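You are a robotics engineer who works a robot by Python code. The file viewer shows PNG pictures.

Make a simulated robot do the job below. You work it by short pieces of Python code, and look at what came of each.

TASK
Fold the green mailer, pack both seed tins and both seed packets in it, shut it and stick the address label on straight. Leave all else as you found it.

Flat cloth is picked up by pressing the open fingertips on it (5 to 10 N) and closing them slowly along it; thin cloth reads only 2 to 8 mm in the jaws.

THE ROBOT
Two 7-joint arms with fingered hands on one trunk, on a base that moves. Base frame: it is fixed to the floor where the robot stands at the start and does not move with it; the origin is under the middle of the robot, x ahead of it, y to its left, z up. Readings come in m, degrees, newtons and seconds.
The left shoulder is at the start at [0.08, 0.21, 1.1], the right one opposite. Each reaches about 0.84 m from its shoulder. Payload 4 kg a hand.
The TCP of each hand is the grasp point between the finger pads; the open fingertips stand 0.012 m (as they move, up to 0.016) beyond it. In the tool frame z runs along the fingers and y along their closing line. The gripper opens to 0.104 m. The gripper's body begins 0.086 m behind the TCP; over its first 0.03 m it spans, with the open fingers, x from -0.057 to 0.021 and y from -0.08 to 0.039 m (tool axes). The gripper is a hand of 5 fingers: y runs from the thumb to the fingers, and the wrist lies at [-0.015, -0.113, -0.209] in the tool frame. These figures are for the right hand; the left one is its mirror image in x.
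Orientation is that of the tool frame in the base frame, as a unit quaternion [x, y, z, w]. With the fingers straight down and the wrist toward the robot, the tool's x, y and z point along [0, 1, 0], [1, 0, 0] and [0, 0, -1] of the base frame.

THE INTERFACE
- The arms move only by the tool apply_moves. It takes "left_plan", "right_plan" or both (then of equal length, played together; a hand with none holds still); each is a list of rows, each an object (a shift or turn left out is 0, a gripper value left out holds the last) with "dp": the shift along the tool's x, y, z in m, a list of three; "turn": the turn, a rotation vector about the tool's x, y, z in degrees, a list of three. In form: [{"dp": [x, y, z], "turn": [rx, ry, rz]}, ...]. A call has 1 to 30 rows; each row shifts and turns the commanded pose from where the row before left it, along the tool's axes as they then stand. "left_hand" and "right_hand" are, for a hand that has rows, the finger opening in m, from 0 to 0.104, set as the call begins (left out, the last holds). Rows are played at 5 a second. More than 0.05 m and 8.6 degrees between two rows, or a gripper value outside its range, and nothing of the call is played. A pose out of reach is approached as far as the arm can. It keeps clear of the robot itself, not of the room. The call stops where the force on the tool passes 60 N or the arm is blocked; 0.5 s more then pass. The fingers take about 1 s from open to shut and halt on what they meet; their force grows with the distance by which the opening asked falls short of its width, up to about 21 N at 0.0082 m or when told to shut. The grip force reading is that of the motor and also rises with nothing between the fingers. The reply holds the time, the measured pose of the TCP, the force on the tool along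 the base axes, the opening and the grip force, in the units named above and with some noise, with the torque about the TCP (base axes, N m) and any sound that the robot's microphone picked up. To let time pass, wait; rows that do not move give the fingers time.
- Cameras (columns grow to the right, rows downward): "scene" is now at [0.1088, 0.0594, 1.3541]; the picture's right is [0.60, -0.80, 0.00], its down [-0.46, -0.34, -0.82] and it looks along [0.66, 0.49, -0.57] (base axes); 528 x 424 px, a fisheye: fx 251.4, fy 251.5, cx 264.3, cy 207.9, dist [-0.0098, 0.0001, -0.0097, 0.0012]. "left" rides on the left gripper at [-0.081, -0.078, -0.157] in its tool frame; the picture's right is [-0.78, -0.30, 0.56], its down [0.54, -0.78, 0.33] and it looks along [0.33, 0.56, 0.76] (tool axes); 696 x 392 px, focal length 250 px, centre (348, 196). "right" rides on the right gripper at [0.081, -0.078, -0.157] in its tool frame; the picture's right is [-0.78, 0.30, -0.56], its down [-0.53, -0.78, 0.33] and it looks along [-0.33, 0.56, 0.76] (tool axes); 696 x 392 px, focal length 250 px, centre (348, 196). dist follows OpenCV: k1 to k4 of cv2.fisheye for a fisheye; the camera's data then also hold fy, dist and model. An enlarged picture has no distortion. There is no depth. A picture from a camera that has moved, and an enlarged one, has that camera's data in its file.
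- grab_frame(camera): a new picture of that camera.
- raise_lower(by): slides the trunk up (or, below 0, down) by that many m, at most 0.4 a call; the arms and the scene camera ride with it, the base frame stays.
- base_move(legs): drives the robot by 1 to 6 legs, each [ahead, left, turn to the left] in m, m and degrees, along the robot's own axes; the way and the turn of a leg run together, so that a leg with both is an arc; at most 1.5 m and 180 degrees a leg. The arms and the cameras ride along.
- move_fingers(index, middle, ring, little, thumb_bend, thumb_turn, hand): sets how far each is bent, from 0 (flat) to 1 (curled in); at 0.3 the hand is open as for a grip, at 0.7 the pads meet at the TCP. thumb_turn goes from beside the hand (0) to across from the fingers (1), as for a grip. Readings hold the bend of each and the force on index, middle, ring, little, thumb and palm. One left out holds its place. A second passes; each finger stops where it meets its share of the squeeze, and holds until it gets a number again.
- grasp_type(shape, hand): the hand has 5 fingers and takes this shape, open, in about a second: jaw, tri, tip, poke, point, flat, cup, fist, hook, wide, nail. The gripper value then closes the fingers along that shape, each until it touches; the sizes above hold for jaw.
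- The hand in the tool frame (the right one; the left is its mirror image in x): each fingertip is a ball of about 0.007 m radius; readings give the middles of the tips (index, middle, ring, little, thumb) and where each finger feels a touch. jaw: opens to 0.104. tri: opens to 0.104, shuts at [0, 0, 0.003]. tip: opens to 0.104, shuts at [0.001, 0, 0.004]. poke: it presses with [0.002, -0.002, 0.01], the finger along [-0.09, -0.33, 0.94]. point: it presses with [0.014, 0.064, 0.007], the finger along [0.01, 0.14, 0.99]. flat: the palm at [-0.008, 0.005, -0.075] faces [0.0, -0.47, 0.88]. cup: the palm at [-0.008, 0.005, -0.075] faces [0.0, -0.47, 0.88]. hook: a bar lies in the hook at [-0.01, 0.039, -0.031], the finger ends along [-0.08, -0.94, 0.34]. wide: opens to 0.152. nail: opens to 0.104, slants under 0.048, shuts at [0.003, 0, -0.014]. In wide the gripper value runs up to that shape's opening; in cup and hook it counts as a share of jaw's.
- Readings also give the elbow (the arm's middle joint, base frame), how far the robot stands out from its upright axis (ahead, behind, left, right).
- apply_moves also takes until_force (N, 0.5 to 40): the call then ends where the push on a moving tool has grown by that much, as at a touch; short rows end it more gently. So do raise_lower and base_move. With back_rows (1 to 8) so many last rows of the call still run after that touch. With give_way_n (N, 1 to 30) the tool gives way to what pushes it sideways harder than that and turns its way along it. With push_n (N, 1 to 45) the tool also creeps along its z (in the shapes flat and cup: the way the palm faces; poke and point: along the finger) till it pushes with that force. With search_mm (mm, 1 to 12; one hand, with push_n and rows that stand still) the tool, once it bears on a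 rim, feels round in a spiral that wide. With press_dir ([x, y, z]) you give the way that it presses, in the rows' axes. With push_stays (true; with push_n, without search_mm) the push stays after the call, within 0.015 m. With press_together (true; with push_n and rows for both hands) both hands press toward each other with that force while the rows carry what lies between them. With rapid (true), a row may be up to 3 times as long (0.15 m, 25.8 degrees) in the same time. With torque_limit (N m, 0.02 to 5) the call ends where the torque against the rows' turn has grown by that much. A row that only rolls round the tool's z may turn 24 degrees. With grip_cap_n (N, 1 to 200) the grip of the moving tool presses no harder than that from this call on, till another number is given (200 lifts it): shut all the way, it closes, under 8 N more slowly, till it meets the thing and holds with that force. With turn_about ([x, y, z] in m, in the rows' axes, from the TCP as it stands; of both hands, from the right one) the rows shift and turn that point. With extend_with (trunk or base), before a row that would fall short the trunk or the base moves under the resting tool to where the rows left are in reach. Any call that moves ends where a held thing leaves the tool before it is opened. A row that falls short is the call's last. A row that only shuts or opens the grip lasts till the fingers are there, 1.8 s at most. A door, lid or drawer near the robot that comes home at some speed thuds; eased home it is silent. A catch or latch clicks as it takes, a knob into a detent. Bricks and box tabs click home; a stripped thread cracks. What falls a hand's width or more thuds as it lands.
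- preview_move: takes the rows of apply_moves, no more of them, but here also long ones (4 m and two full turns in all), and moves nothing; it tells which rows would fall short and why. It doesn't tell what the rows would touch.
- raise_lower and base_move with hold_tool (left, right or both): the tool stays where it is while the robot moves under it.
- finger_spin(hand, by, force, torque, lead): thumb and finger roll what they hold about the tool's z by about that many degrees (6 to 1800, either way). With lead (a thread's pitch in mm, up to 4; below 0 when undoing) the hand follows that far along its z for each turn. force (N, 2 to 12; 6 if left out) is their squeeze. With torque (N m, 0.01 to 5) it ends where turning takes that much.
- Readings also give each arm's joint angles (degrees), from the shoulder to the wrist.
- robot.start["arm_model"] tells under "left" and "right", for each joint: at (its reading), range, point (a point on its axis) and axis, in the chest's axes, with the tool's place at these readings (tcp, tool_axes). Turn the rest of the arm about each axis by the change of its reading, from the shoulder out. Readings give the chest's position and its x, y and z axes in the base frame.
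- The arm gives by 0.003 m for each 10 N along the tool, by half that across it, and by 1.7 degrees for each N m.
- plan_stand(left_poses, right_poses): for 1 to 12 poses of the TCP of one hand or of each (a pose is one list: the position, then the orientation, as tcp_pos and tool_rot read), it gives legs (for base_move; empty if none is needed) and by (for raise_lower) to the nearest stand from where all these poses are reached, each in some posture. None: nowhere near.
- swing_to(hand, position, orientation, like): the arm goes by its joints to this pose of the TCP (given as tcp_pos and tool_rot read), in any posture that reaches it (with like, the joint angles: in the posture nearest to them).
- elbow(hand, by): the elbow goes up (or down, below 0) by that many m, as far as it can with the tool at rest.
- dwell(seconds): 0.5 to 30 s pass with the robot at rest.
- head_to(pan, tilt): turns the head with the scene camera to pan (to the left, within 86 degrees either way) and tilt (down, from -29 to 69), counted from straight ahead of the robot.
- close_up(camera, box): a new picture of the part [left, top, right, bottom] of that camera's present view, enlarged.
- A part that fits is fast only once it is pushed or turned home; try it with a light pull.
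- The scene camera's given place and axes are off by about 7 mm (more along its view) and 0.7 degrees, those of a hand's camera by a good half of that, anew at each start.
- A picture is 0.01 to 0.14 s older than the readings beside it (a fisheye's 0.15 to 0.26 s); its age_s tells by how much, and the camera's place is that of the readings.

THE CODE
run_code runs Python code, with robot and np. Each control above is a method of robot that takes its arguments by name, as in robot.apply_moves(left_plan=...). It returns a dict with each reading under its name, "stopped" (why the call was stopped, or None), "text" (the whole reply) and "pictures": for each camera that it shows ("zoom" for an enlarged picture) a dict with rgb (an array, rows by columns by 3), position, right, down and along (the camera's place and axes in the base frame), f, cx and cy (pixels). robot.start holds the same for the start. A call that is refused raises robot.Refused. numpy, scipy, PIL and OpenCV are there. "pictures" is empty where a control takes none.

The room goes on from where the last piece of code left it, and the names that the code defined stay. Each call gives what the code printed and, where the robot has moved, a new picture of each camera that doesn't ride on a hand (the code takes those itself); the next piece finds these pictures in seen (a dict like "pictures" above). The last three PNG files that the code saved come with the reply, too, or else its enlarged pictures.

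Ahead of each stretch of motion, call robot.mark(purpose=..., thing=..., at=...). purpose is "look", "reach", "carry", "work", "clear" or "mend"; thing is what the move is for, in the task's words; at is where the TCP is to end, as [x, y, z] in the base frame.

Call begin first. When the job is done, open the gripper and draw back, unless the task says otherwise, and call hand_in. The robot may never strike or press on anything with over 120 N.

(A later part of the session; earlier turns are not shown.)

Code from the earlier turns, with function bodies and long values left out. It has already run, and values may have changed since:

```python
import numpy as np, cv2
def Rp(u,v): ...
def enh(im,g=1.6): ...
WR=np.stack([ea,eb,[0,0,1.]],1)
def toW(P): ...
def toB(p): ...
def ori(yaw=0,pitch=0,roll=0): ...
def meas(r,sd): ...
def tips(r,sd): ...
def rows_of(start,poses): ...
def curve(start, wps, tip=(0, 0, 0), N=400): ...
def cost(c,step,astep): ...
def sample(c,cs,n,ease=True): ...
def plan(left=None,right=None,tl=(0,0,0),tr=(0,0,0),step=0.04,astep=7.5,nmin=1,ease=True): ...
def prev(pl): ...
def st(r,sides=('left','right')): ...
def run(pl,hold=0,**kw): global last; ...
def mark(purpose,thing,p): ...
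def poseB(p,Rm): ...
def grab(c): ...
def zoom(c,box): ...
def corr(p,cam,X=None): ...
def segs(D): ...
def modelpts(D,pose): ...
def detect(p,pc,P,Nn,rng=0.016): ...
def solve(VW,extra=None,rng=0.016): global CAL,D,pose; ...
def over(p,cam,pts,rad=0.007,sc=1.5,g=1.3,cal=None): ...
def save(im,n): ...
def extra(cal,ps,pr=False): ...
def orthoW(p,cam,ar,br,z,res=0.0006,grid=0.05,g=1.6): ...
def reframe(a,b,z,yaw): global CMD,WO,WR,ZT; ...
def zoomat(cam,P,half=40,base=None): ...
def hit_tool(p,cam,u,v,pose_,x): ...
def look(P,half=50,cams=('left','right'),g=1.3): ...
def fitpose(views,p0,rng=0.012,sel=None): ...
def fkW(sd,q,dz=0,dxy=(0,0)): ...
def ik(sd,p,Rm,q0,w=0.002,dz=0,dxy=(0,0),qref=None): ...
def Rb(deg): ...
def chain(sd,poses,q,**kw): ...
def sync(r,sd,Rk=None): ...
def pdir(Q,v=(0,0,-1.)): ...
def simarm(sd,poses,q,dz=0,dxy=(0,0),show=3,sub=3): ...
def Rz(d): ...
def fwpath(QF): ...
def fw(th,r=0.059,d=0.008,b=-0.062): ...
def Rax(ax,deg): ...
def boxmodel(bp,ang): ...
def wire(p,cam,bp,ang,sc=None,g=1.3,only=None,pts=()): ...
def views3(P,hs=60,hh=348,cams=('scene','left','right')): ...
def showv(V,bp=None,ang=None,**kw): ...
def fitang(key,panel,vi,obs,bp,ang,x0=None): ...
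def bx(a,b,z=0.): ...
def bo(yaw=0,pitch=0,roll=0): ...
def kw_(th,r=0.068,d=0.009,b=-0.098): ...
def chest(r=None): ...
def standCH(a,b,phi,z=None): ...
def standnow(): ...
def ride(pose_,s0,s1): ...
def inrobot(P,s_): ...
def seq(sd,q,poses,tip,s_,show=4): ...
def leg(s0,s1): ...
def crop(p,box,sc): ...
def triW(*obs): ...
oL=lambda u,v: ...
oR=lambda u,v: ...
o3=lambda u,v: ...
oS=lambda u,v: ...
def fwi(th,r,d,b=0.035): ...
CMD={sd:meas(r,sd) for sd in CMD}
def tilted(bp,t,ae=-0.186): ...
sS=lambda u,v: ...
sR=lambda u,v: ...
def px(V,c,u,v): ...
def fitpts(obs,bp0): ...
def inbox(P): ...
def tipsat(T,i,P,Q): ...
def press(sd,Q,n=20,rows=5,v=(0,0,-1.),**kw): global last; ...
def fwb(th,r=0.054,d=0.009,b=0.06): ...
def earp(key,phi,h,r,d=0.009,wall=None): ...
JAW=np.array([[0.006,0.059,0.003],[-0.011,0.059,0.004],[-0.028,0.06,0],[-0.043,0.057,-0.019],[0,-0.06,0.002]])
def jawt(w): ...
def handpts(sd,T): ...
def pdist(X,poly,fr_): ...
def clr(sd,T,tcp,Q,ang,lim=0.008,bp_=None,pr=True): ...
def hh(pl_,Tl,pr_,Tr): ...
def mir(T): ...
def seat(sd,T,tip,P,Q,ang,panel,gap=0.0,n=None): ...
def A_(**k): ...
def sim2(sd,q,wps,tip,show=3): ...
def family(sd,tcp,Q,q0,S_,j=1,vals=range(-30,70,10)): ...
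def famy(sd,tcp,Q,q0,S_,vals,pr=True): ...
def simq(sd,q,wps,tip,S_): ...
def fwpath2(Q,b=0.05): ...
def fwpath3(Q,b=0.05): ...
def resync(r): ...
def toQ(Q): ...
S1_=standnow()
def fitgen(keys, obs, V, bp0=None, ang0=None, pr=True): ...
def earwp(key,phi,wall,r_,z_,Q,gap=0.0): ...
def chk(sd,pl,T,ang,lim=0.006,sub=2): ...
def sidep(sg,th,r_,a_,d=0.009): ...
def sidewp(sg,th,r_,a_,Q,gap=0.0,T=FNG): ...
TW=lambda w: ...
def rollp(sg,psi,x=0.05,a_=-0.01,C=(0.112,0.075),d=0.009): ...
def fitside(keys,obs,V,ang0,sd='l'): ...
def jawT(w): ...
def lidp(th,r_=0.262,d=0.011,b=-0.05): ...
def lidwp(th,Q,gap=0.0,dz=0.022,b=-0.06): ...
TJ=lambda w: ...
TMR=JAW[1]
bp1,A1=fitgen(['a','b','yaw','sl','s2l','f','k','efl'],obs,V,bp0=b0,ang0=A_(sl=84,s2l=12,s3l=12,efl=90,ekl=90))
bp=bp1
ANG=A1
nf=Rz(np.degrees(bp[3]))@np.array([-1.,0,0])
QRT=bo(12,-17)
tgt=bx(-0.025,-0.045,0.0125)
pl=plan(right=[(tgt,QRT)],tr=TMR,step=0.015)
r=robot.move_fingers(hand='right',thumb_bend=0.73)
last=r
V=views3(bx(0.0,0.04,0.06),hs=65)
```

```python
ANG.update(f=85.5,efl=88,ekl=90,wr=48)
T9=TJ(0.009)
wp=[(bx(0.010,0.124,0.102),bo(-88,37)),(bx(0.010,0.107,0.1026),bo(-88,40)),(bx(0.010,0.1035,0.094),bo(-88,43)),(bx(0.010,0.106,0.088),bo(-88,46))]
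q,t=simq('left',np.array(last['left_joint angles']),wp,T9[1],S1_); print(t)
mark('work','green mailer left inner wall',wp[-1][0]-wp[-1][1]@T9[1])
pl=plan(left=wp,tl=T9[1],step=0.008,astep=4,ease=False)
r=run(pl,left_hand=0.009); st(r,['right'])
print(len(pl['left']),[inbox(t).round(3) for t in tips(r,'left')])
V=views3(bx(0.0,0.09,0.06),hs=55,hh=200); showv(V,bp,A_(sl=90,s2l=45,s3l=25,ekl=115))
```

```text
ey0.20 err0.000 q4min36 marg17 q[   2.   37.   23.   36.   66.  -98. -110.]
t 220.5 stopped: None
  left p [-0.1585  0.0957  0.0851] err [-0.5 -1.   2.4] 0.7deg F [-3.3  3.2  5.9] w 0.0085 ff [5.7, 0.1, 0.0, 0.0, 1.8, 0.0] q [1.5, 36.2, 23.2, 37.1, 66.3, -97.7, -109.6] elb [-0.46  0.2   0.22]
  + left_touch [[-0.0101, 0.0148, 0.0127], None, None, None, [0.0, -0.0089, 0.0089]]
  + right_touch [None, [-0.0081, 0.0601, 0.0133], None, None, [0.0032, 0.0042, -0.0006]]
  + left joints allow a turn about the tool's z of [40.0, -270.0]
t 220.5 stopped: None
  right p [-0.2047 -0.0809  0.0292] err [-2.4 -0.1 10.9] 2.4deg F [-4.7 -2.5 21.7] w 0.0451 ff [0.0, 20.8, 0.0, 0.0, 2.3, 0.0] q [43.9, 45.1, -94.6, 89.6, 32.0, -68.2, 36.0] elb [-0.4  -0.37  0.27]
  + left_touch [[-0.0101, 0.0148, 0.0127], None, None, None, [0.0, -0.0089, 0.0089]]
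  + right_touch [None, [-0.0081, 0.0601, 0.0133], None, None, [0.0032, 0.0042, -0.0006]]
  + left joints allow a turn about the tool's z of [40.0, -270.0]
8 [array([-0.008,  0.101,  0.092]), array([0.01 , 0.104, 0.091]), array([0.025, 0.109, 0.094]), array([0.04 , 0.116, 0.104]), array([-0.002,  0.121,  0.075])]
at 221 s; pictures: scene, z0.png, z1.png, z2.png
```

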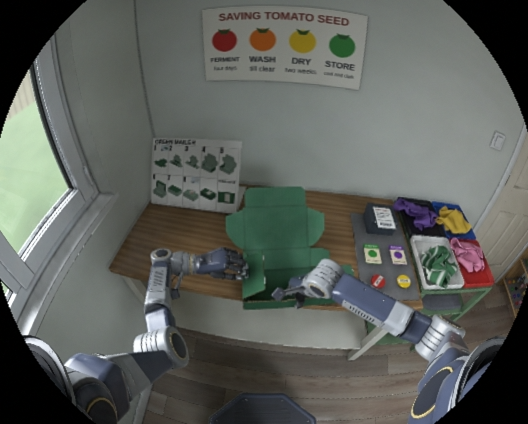

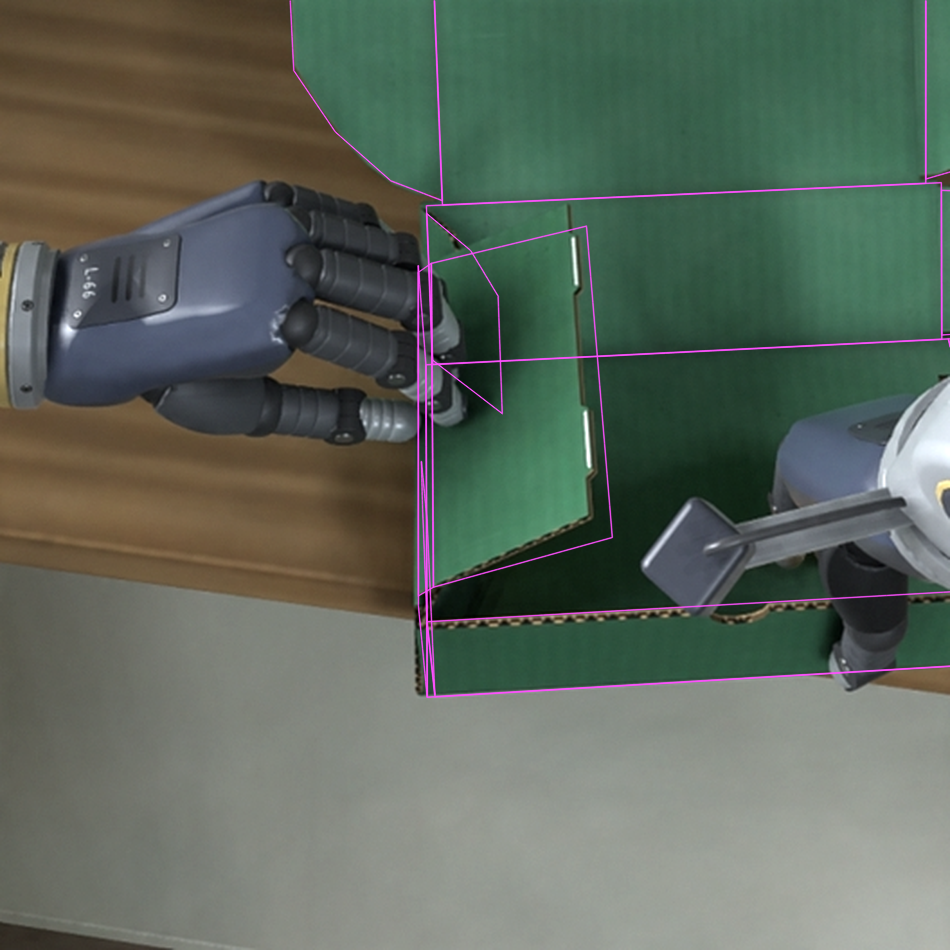

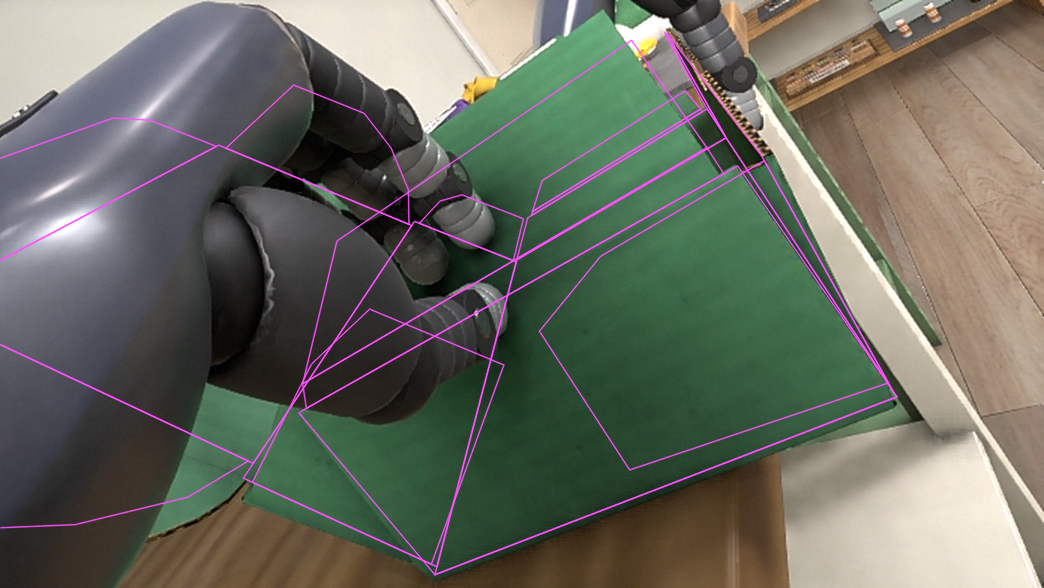

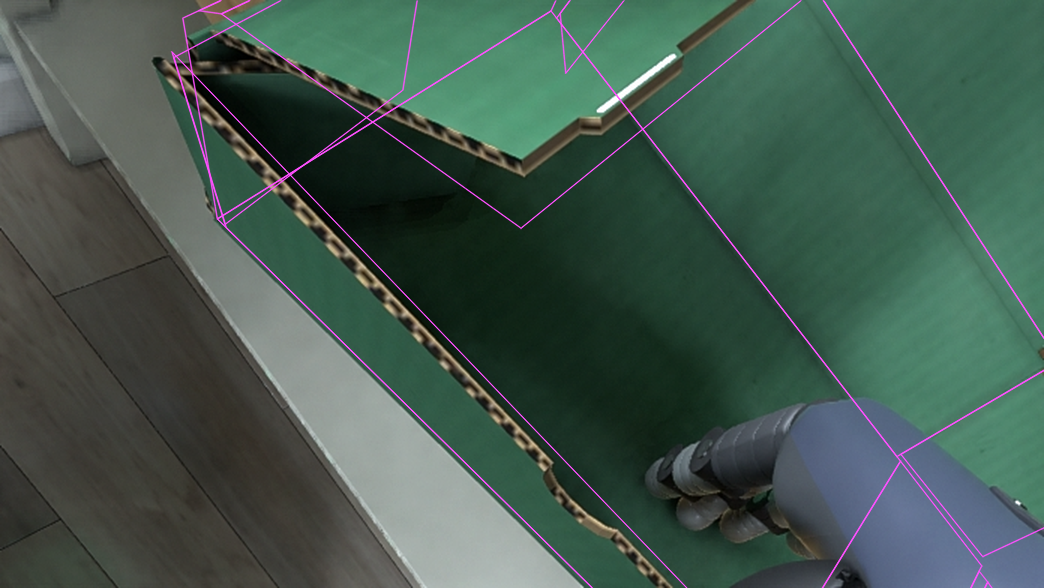

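```python
QLP=bo(-88,46)
pl=plan(left=[(bx(0.010,0.109,0.085),QLP),(bx(0.010,0.110,0.080),QLP)],tl=T9[1],step=0.003,ease=False)
r=run(pl,until_force=9); st(r,['right'])
print(len(pl['left']),[inbox(t).round(3) for t in tips(r,'left')])
V=views3(bx(0.0,0.09,0.06),hs=45,hh=200); showv(V,bp,A_(sl=90,s2l=65,s3l=10,ekl=115,efl=100,f=84))
```

```text
t 221.9 stopped: None
  left p [-0.1584  0.1018  0.0773] err [0.4 1.1 2.6] 1.0deg F [-1.4  4.3  9.7] w 0.0098 ff [6.8, 4.4, 0.0, 0.1, 0.1, 0.0] q [2.9, 36.7, 23.1, 34.8, 66.0, -97.8, -111.6] elb [-0.46  0.2   0.22]
  + left_touch [[-0.0106, 0.0153, 0.0115], [0.0074, 0.0095, 0.0107], None, None, None]
  + right_touch [None, [-0.0084, 0.0596, 0.013], None, None, [0.0034, 0.0043, -0.0009]]
  + left joints allow a turn about the tool's z of [30.0, -270.0]
t 221.9 stopped: None
  right p [-0.2055 -0.0815  0.0297] err [-3.2 -0.7 11.4] 2.4deg F [-5.2 -2.3 21.6] w 0.0451 ff [0.0, 21.1, 0.1, 0.0, 2.4, 0.0] q [43.9, 45.1, -94.6, 89.6, 32.0, -68.2, 36.0] elb [-0.4  -0.38  0.27]
  + left_touch [[-0.0106, 0.0153, 0.0115], [0.0074, 0.0095, 0.0107], None, None, None]
  + right_touch [None, [-0.0084, 0.0596, 0.013], None, None, [0.0034, 0.0043, -0.0009]]
  + left joints allow a turn about the tool's z of [30.0, -270.0]
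4 [array([-0.007,  0.109,  0.084]), array([0.011, 0.112, 0.083]), array([0.026, 0.115, 0.087]), array([0.041, 0.123, 0.096]), array([-0.001,  0.126,  0.068])]
at 222 s; pictures: scene, z0.png, z1.png, z2.png
```

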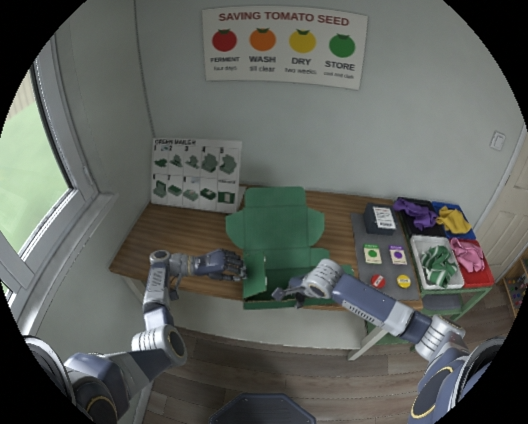

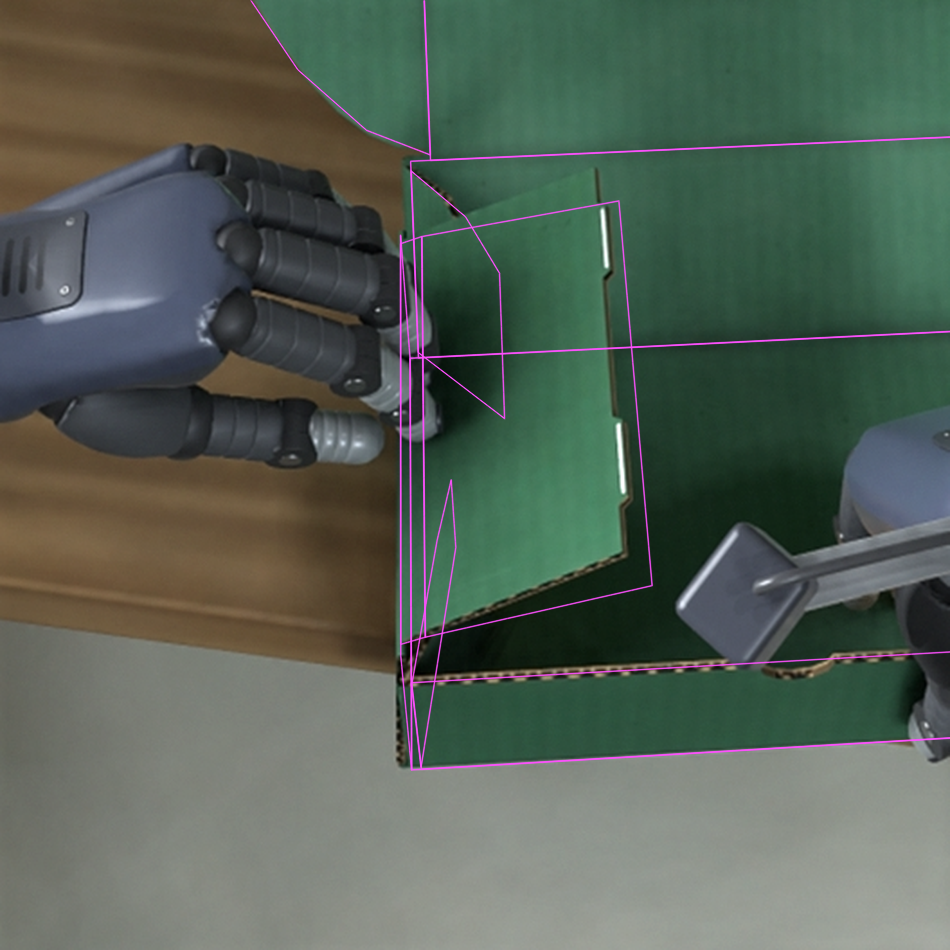

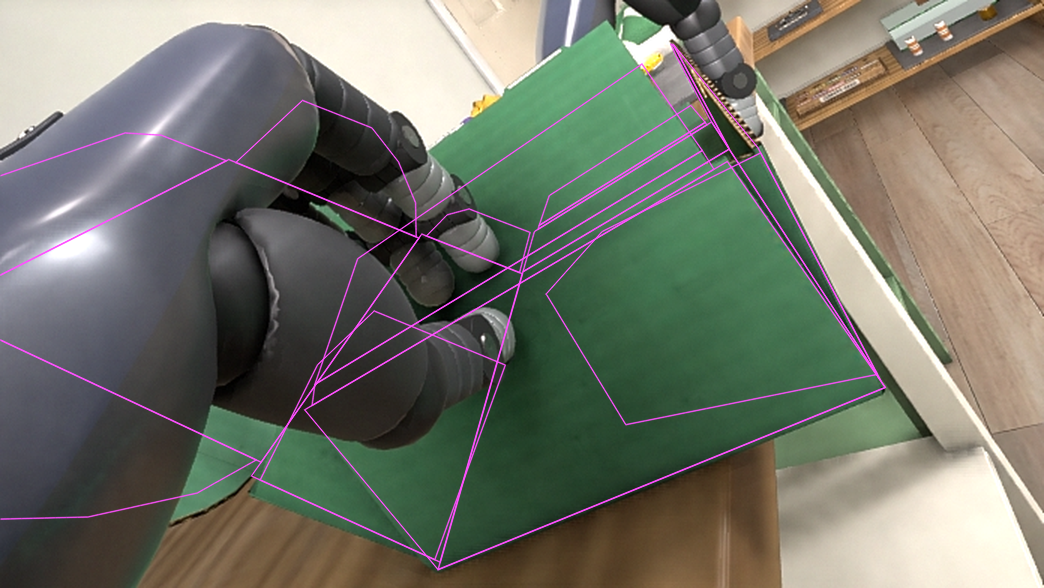

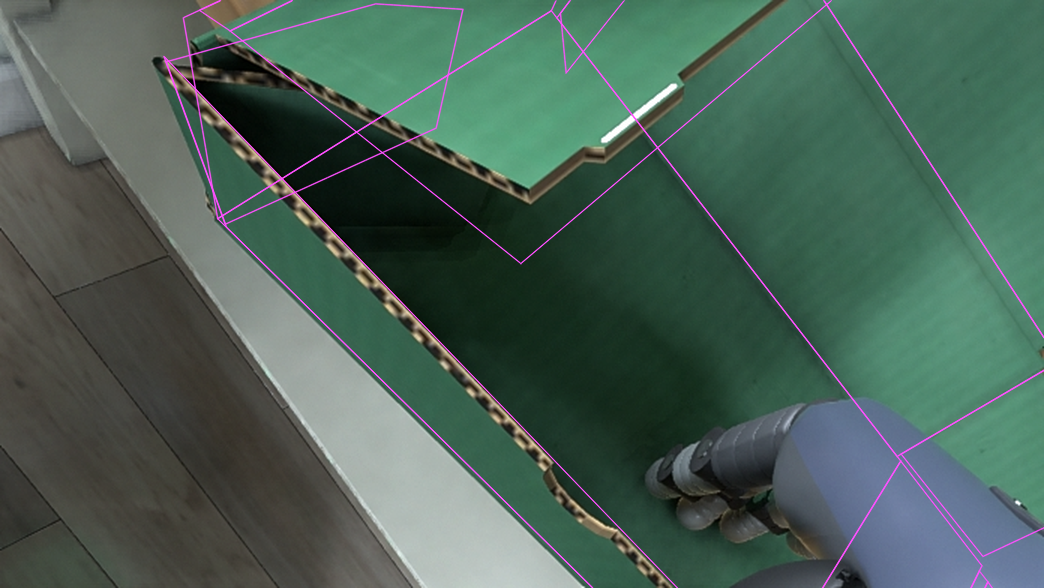

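```python
T18=TJ(0.018)
pl=plan(left=[(bx(0.010,0.104,0.089),QLP),(bx(0.010,0.1005,0.086),QLP),(bx(0.010,0.1005,0.081),QLP),(bx(0.010,0.104,0.078),QLP)],tl=T18[1],step=0.004,ease=False)
r=run(pl,left_hand=0.018); st(r,['right'])
print(len(pl['left']),[inbox(t).round(3) for t in tips(r,'left')])
V=views3(bx(0.0,0.09,0.06),hs=45,hh=200); showv(V,bp,A_(sl=89,s2l=72,s3l=12,ekl=120,efl=100,f=84))
```

```text
t 223.9 stopped: None
  left p [-0.1569  0.0995  0.0742] err [1.4 1.6 4.6] 1.1deg F [-0.1  5.6 11.4] w 0.0193 ff [5.7, 6.3, 0.0, 0.0, 0.1, 0.0] q [2.8, 36.9, 23.0, 33.5, 66.0, -97.2, -112.5] elb [-0.46  0.2   0.23]
  + left_touch [[-0.0101, 0.0186, 0.0122], [0.0068, 0.0192, 0.0133], None, None, None]
  + right_touch [None, [-0.0078, 0.0594, 0.0124], None, None, [0.0034, 0.004, -0.0015]]
  + left joints allow a turn about the tool's z of [30.0, -270.0]
t 223.9 stopped: None
  right p [-0.2053 -0.0814  0.0297] err [-3.1 -0.6 11.4] 2.4deg F [-4.5 -1.4 21.5] w 0.0454 ff [0.1, 20.9, 0.0, 0.0, 2.1, 0.0] q [43.9, 45.1, -94.6, 89.6, 32.0, -68.2, 36.0] elb [-0.4  -0.38  0.27]
  + left_touch [[-0.0101, 0.0186, 0.0122], [0.0068, 0.0192, 0.0133], None, None, None]
  + right_touch [None, [-0.0078, 0.0594, 0.0124], None, None, [0.0034, 0.004, -0.0015]]
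  + left joints allow a turn about the tool's z of [30.0, -270.0]
6 [array([-0.006,  0.103,  0.084]), array([0.012, 0.101, 0.086]), array([0.027, 0.108, 0.086]), array([0.042, 0.118, 0.096]), array([0.   , 0.128, 0.06 ])]
at 224 s; pictures: scene, z0.png, z1.png, z2.png
```

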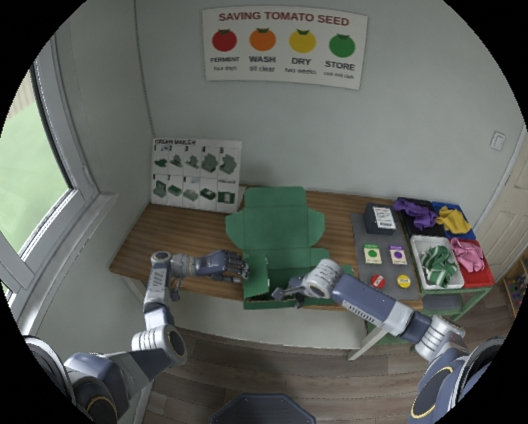

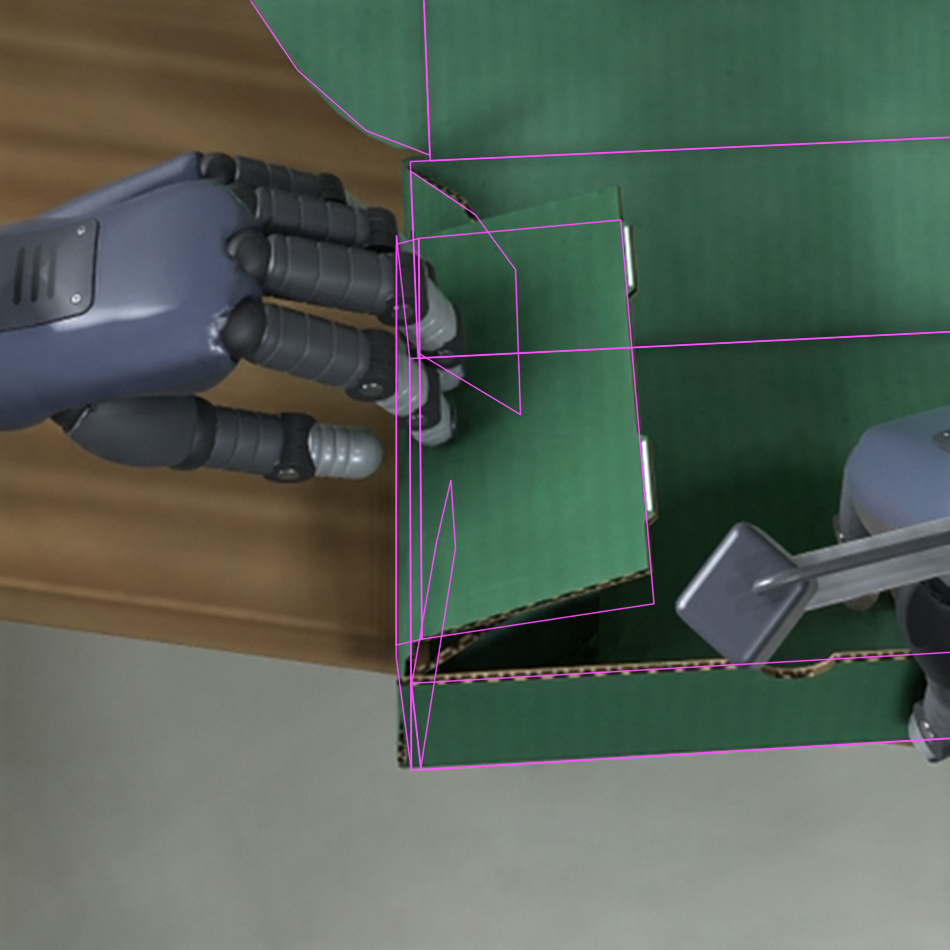

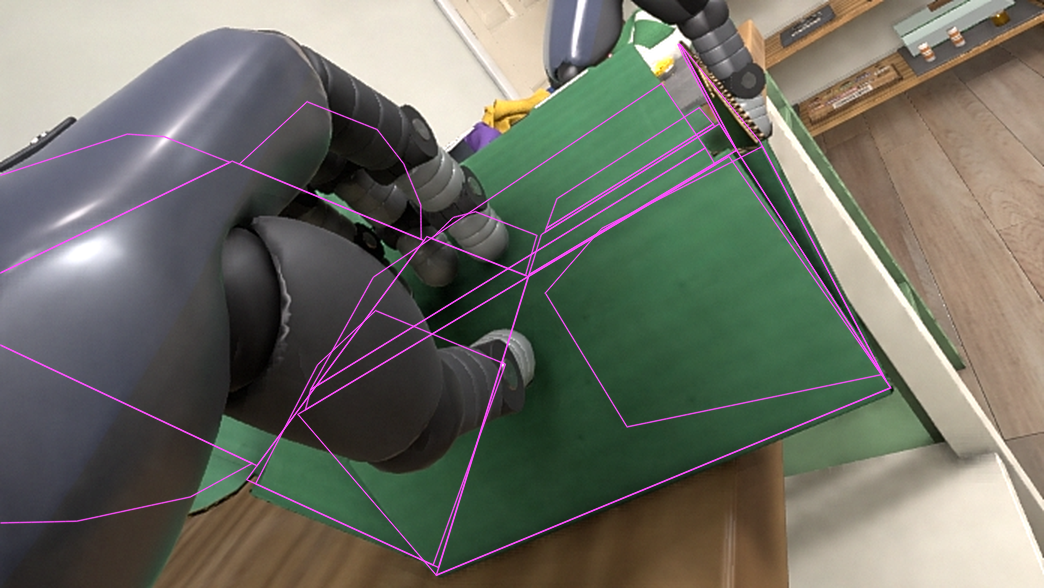

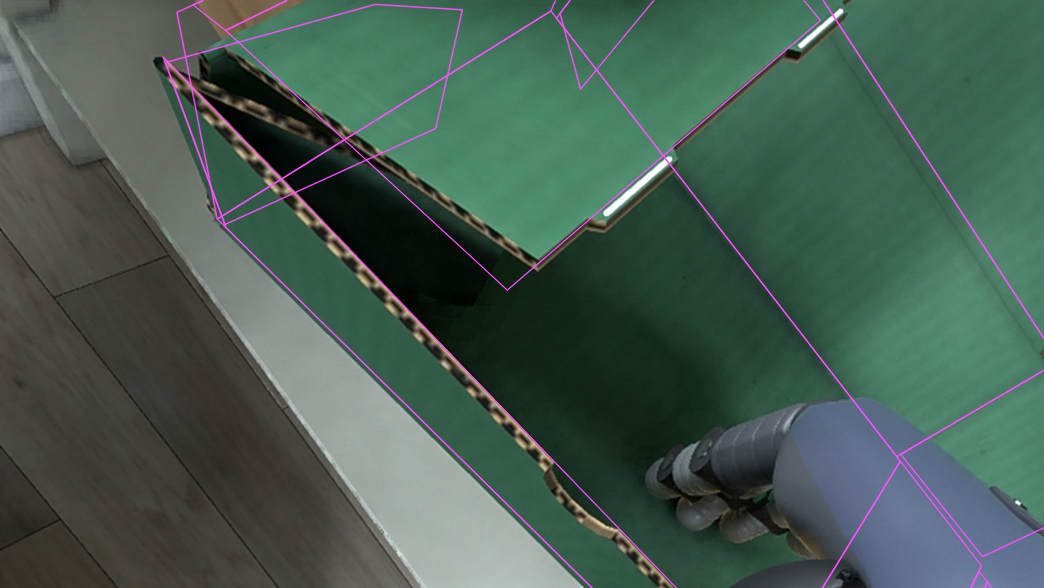

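```python
def Fb(r,sd): return (Rz(-np.degrees(bp[3]))@WR.T@np.array(r[sd+'_contact_force'])).round(1)
pl=plan(left=[(bx(0.010,0.111,0.0765),QLP)],tl=T18[1],step=0.003,ease=False)
r=run(pl); print(Fb(r,'left'),Fb(r,'right'))
print(len(pl['left']),[inbox(t).round(3) for t in tips(r,'left')])
V=views3(bx(0.0,0.09,0.06),hs=45,hh=200); showv(V,bp,A_(sl=89,s2l=72,s3l=5,ekl=120,efl=100,f=84))
```

```text
t 225.1 stopped: None
  left p [-0.1569  0.1043  0.0741] err [ 2.9 -0.5  6. ] 1.4deg F [ 0.6 -0.2 13.3] w 0.0188 ff [1.9, 11.1, 0.0, 0.1, 0.1, 0.0] q [3.8, 37.3, 22.9, 32.5, 65.8, -97.8, -113.4] elb [-0.46  0.2   0.23]
  + left_touch [[-0.0087, 0.0176, 0.0117], [0.0078, 0.0193, 0.0131], None, None, None]
  + right_touch [None, [-0.0082, 0.0602, 0.0126], None, None, [0.0028, 0.005, -0.0007]]
  + left joints allow a turn about the tool's z of [30.0, -260.0]
[ 0.5 -0.3 13.3] [-4.4 -2.  21.1]
3 [array([-0.005,  0.109,  0.084]), array([0.013, 0.107, 0.086]), array([0.028, 0.113, 0.086]), array([0.043, 0.122, 0.096]), array([0.001, 0.133, 0.06 ])]
at 225 s; pictures: scene, z0.png, z1.png, z2.png
```

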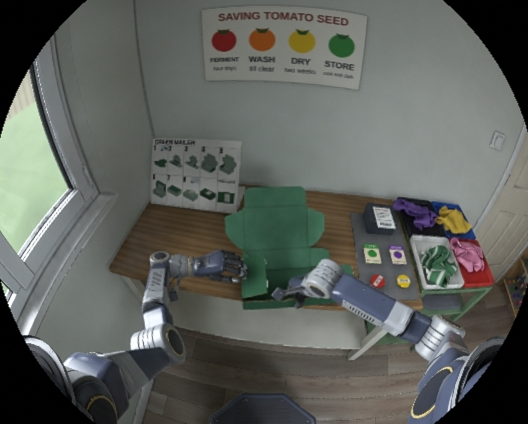

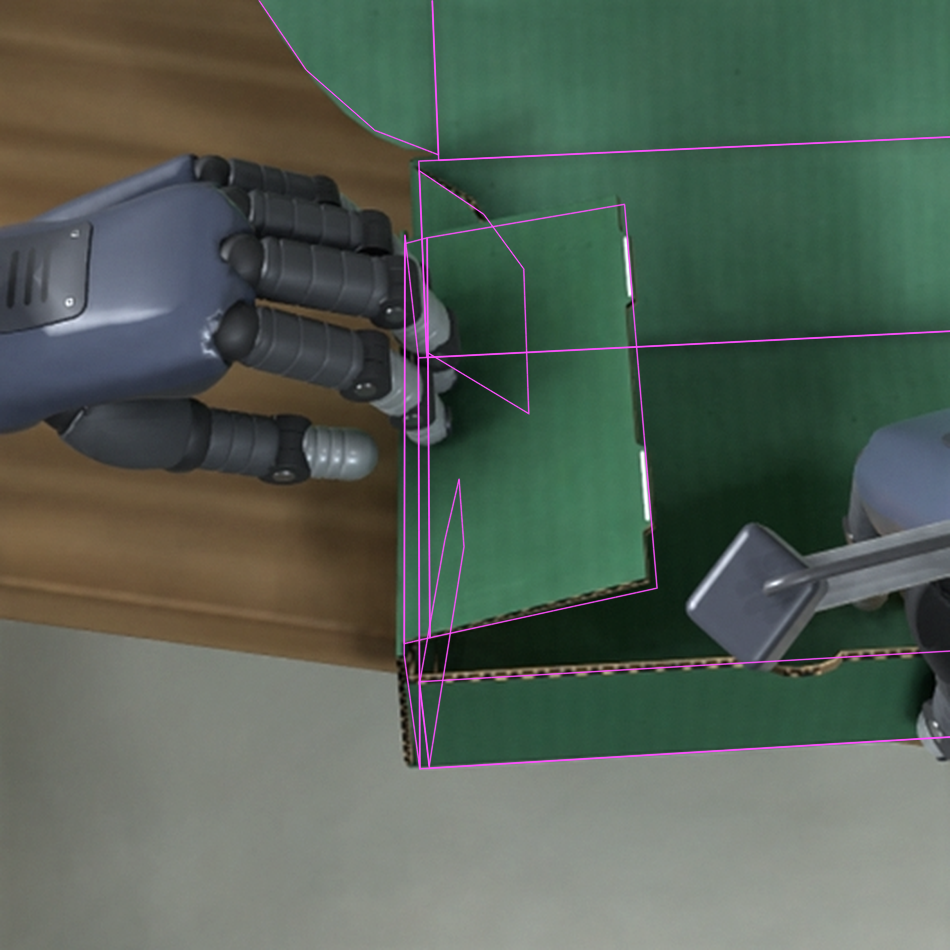

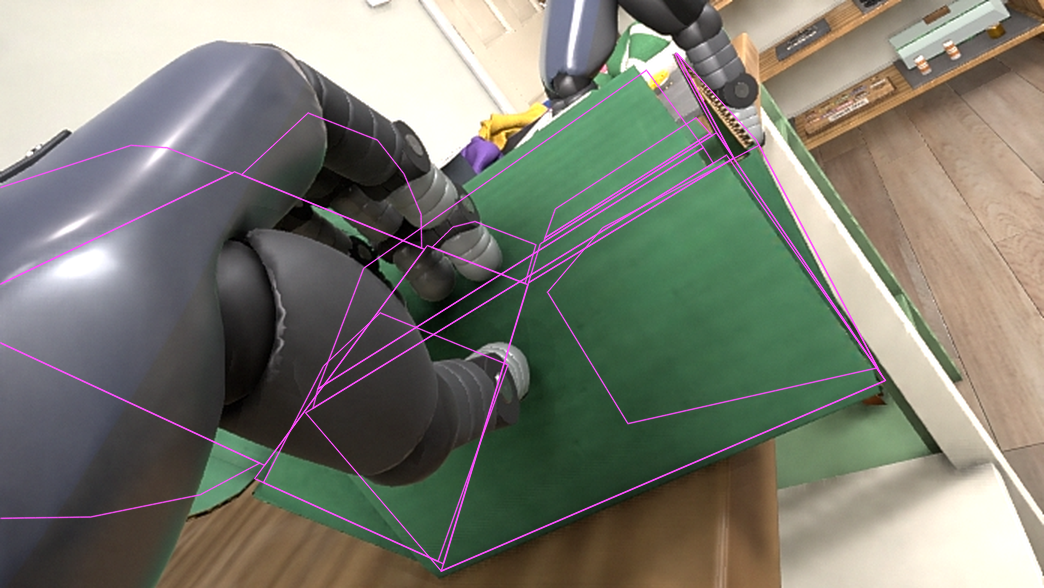

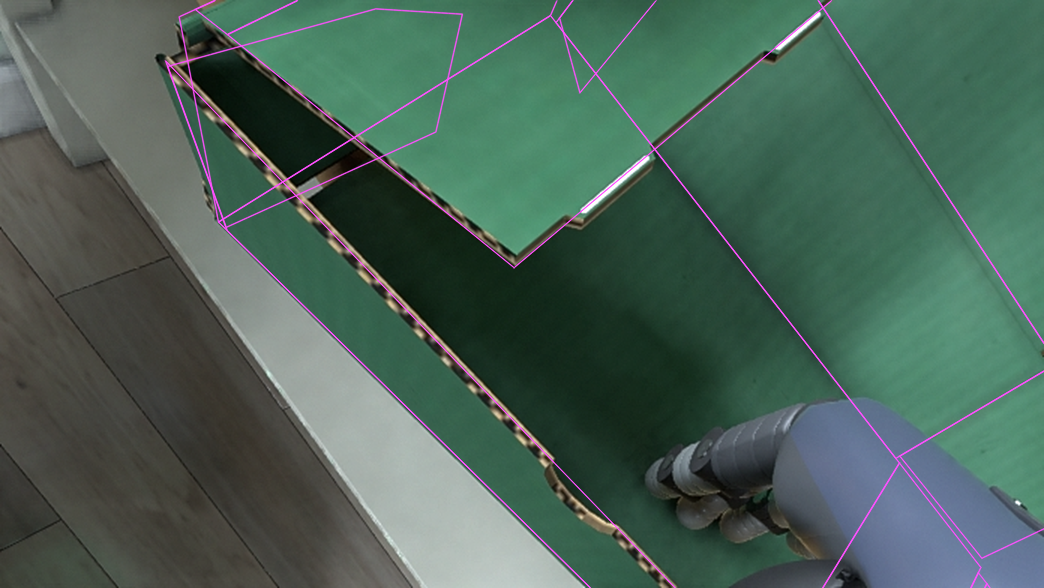

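```python
ANG.update(sl=89,s2l=68,s3l=9,ekl=118,efl=90,f=82)
sync(last,'right',QRT); p0=CMD['right'][0]
QLID=bo(15,0); T7=jawT(0.07)
mark('reach','green mailer lid',bx(0.14,-0.05,0.26)-QLID@JAW[1])
pl=plan(right=[(p0+[0,0,0.02]+QRT@JAW[1],QRT),(p0+[0,0,0.07]+QRT@JAW[1],QRT),(bx(0.03,-0.05,0.19),bo(14,-8)),(bx(0.14,-0.05,0.26),QLID)],tr=JAW[1],step=0.04)
chk('right',pl,JAW,ANG,0.012)
r=run(pl,right_hand=0.104); print(Fb(r,'left'),r['left_finger forces']); CMD['right']=meas(r,'right')
V=views3(bx(0.05,0.03,0.1),hs=85); showv(V,bp,ANG)
```

```text
right 10 rows {'base': ('m7', -2, 'row1'), 'bench': ('m7', 0, 'row1')}
t 228.3 stopped: None
  right p [-0.0467 -0.056   0.2628] err [-3.2 -1.5 -1.2] 0.2deg F [ 0.1 -0.3  0.3] w 0.1038 ff [0.0, 0.1, 0.0, 0.0, 0.0, 0.0] q [28.8, 71.5, -66.9, 79.9, 51.1, -74.2, 24.7] elb [-0.31 -0.35  0.37]
  + left_touch [None, [0.0059, 0.0141, 0.0104], None, None, None]
  + right joints allow a turn about the tool's z of [120.0, -90.0]
[ 0.9 -2.  16.3] [0.0, 15.4, 0.0, 0.0, 0.1, 0.0]
at 228 s; pictures: scene, z0.png, z1.png, z2.png
```

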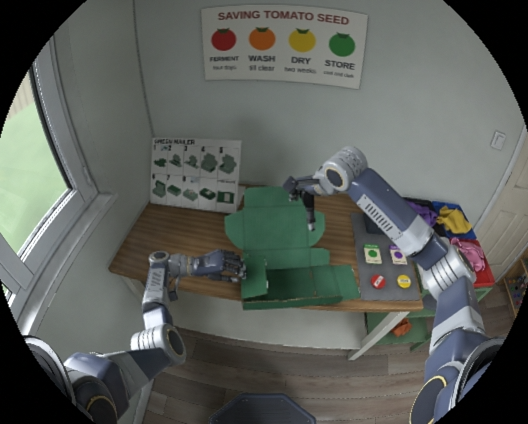

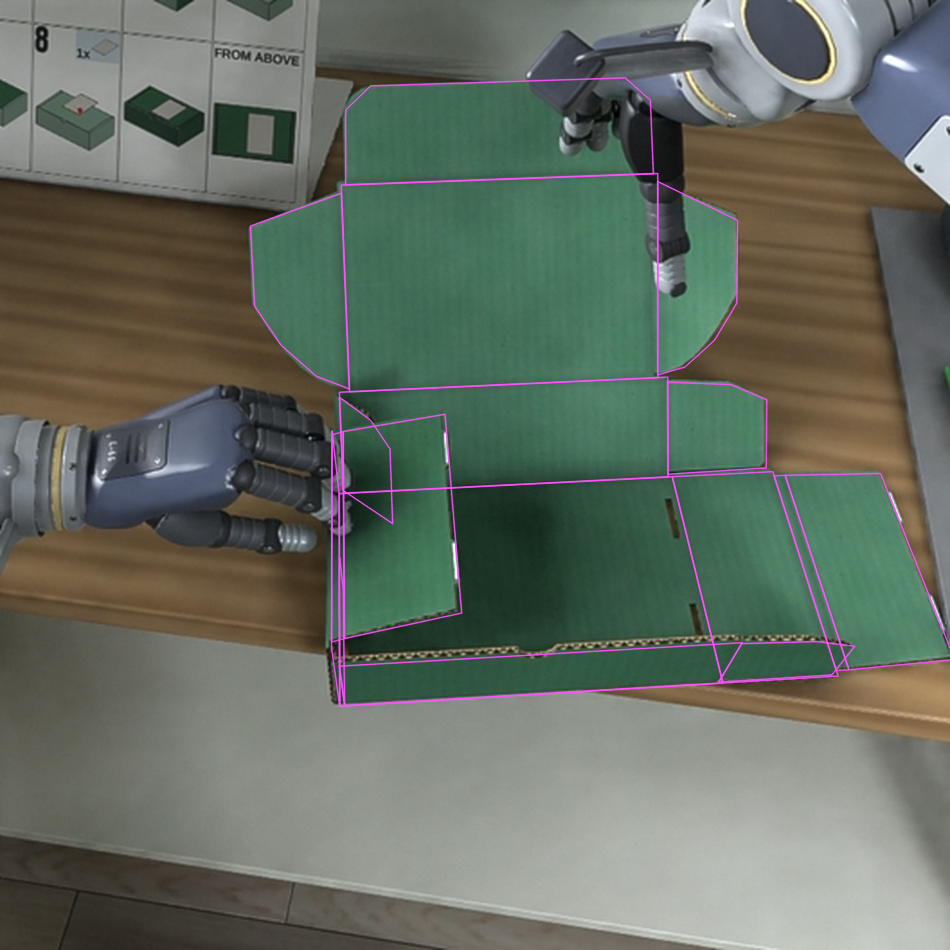

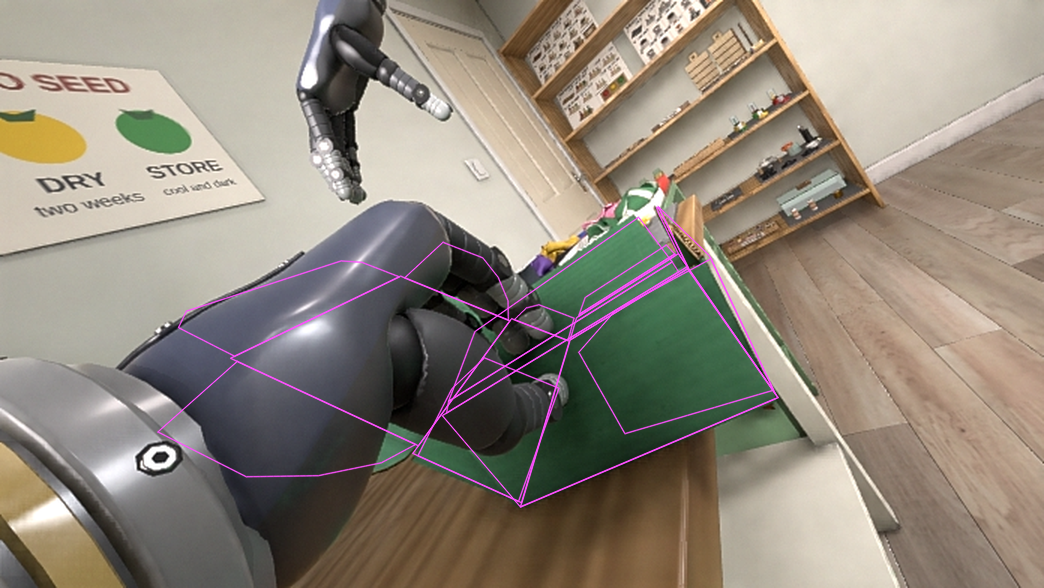

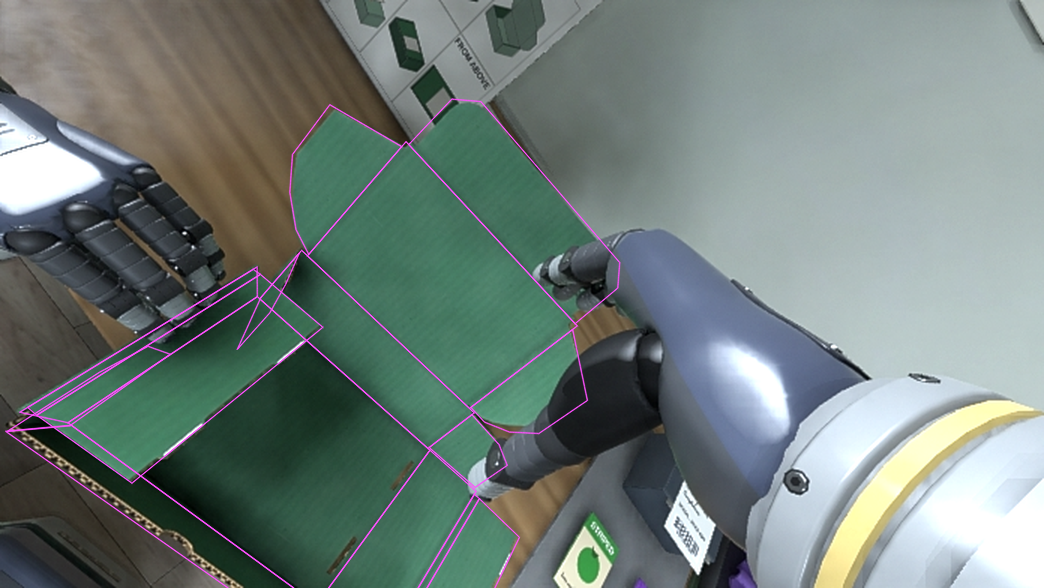

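```python
ANG['f']=85
def lidwp(th,Q,T,gap=0.0,dz=0.022,b=-0.045,lid=1):
    a=A_(k=th,lid=lid); e=inbox(boxmodel(bp,a)[0]['tuck'][2])
    P=seat('right',T,T[1],bx(e[0]+0.01,b,e[2]-dz),Q,a,'tuck',gap,n=-nf); return (P,Q)
QLID=bo(8,2)
LP=[lidwp(55,QLID,T7,0.007)]+[lidwp(t,QLID,T7,lid=l) for t,l in ((64,2),(75,3),(84,5))]
print([inbox(P).round(3) for P,_ in LP])
up=[(bx(0.215,-0.045,0.256),QLID),(LP[0][0]+[0,0,0.038],QLID),LP[0]]
pl=plan(right=up,tr=T7[1],step=0.035); chk('right',pl,T7,ANG,0.012)
q,t=simq('right',np.array(last['right_joint angles']),up+LP[1:],T7[1],S1_); print(t)
```

```text
[array([ 0.251, -0.045,  0.212]), array([ 0.202, -0.045,  0.236]), array([ 0.148, -0.045,  0.254]), array([ 0.097, -0.045,  0.26 ])]
right 6 rows {'tuck': ('i7', 6, 'row5')}
ey0.26 err0.000 q4min35 marg37 q[ 29.  70. -69.  88.  44. -78.  38.]
at 228 s; pictures: none, as the robot has not moved
```

```python
r=run(pl,right_hand=0.07)
if not r['stopped']:
    mark('work','green mailer back wall',LP[-1][0]-QLID@T7[1])
    r=run(plan(right=LP[1:],tr=T7[1],step=0.025))
print(Fb(r,'left'),r['left_finger forces'],Fb(r,'right'),[inbox(t).round(3) for t in tips(r,'right')])
V=views3(bx(0.03,0.05,0.08),hs=70); showv(V,bp,A_(k=84,lid=5,ekl=90))
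```

```text
t 230.0 stopped: None
  right p [ 0.0803 -0.0134  0.2212] err [1.8 0.9 5.9] 0.9deg F [3.7 0.5 4.4] w 0.0744 ff [2.5, 3.9, 0.0, 0.1, 0.0, 0.0] q [6.6, 76.3, -62.9, 36.0, 49.8, -55.3, 16.1] elb [-0.27 -0.24  0.4 ]
  + left_touch [None, [0.0084, 0.014, 0.0109], None, None, None]
  + right_touch [[0.0076, 0.0473, 0.0108], [-0.0077, 0.0456, 0.0122], None, None, None]
  + right joints allow a turn about the tool's z of [50.0, -30.0]
t 232.6 stopped: None
  right p [-0.0728 -0.0447  0.2636] err [-0.4  0.8 -0.1] 0.1deg F [-0.3  0.2 -0.1] w 0.0716 ff [0.1, 0.0, 0.0, 0.0, 0.0, 0.0] q [29.1, 70.0, -69.1, 88.0, 43.7, -77.9, 38.1] elb [-0.31 -0.36  0.37]
  + left_touch [None, [0.0072, 0.013, 0.0109], None, None, None]
  + right joints allow a turn about the tool's z of [130.0, -120.0]
[-1.   1.4 14. ] [0.0, 13.9, 0.1, 0.1, 0.1, 0.0] [-0.3  0.3 -0.1] [array([ 0.095, -0.028,  0.261]), array([ 0.097, -0.043,  0.261]), array([ 0.101, -0.061,  0.265]), array([ 0.102, -0.074,  0.277]), array([ 0.011, -0.045,  0.259])]
at 233 s; pictures: scene, z0.png, z1.png, z2.png
```

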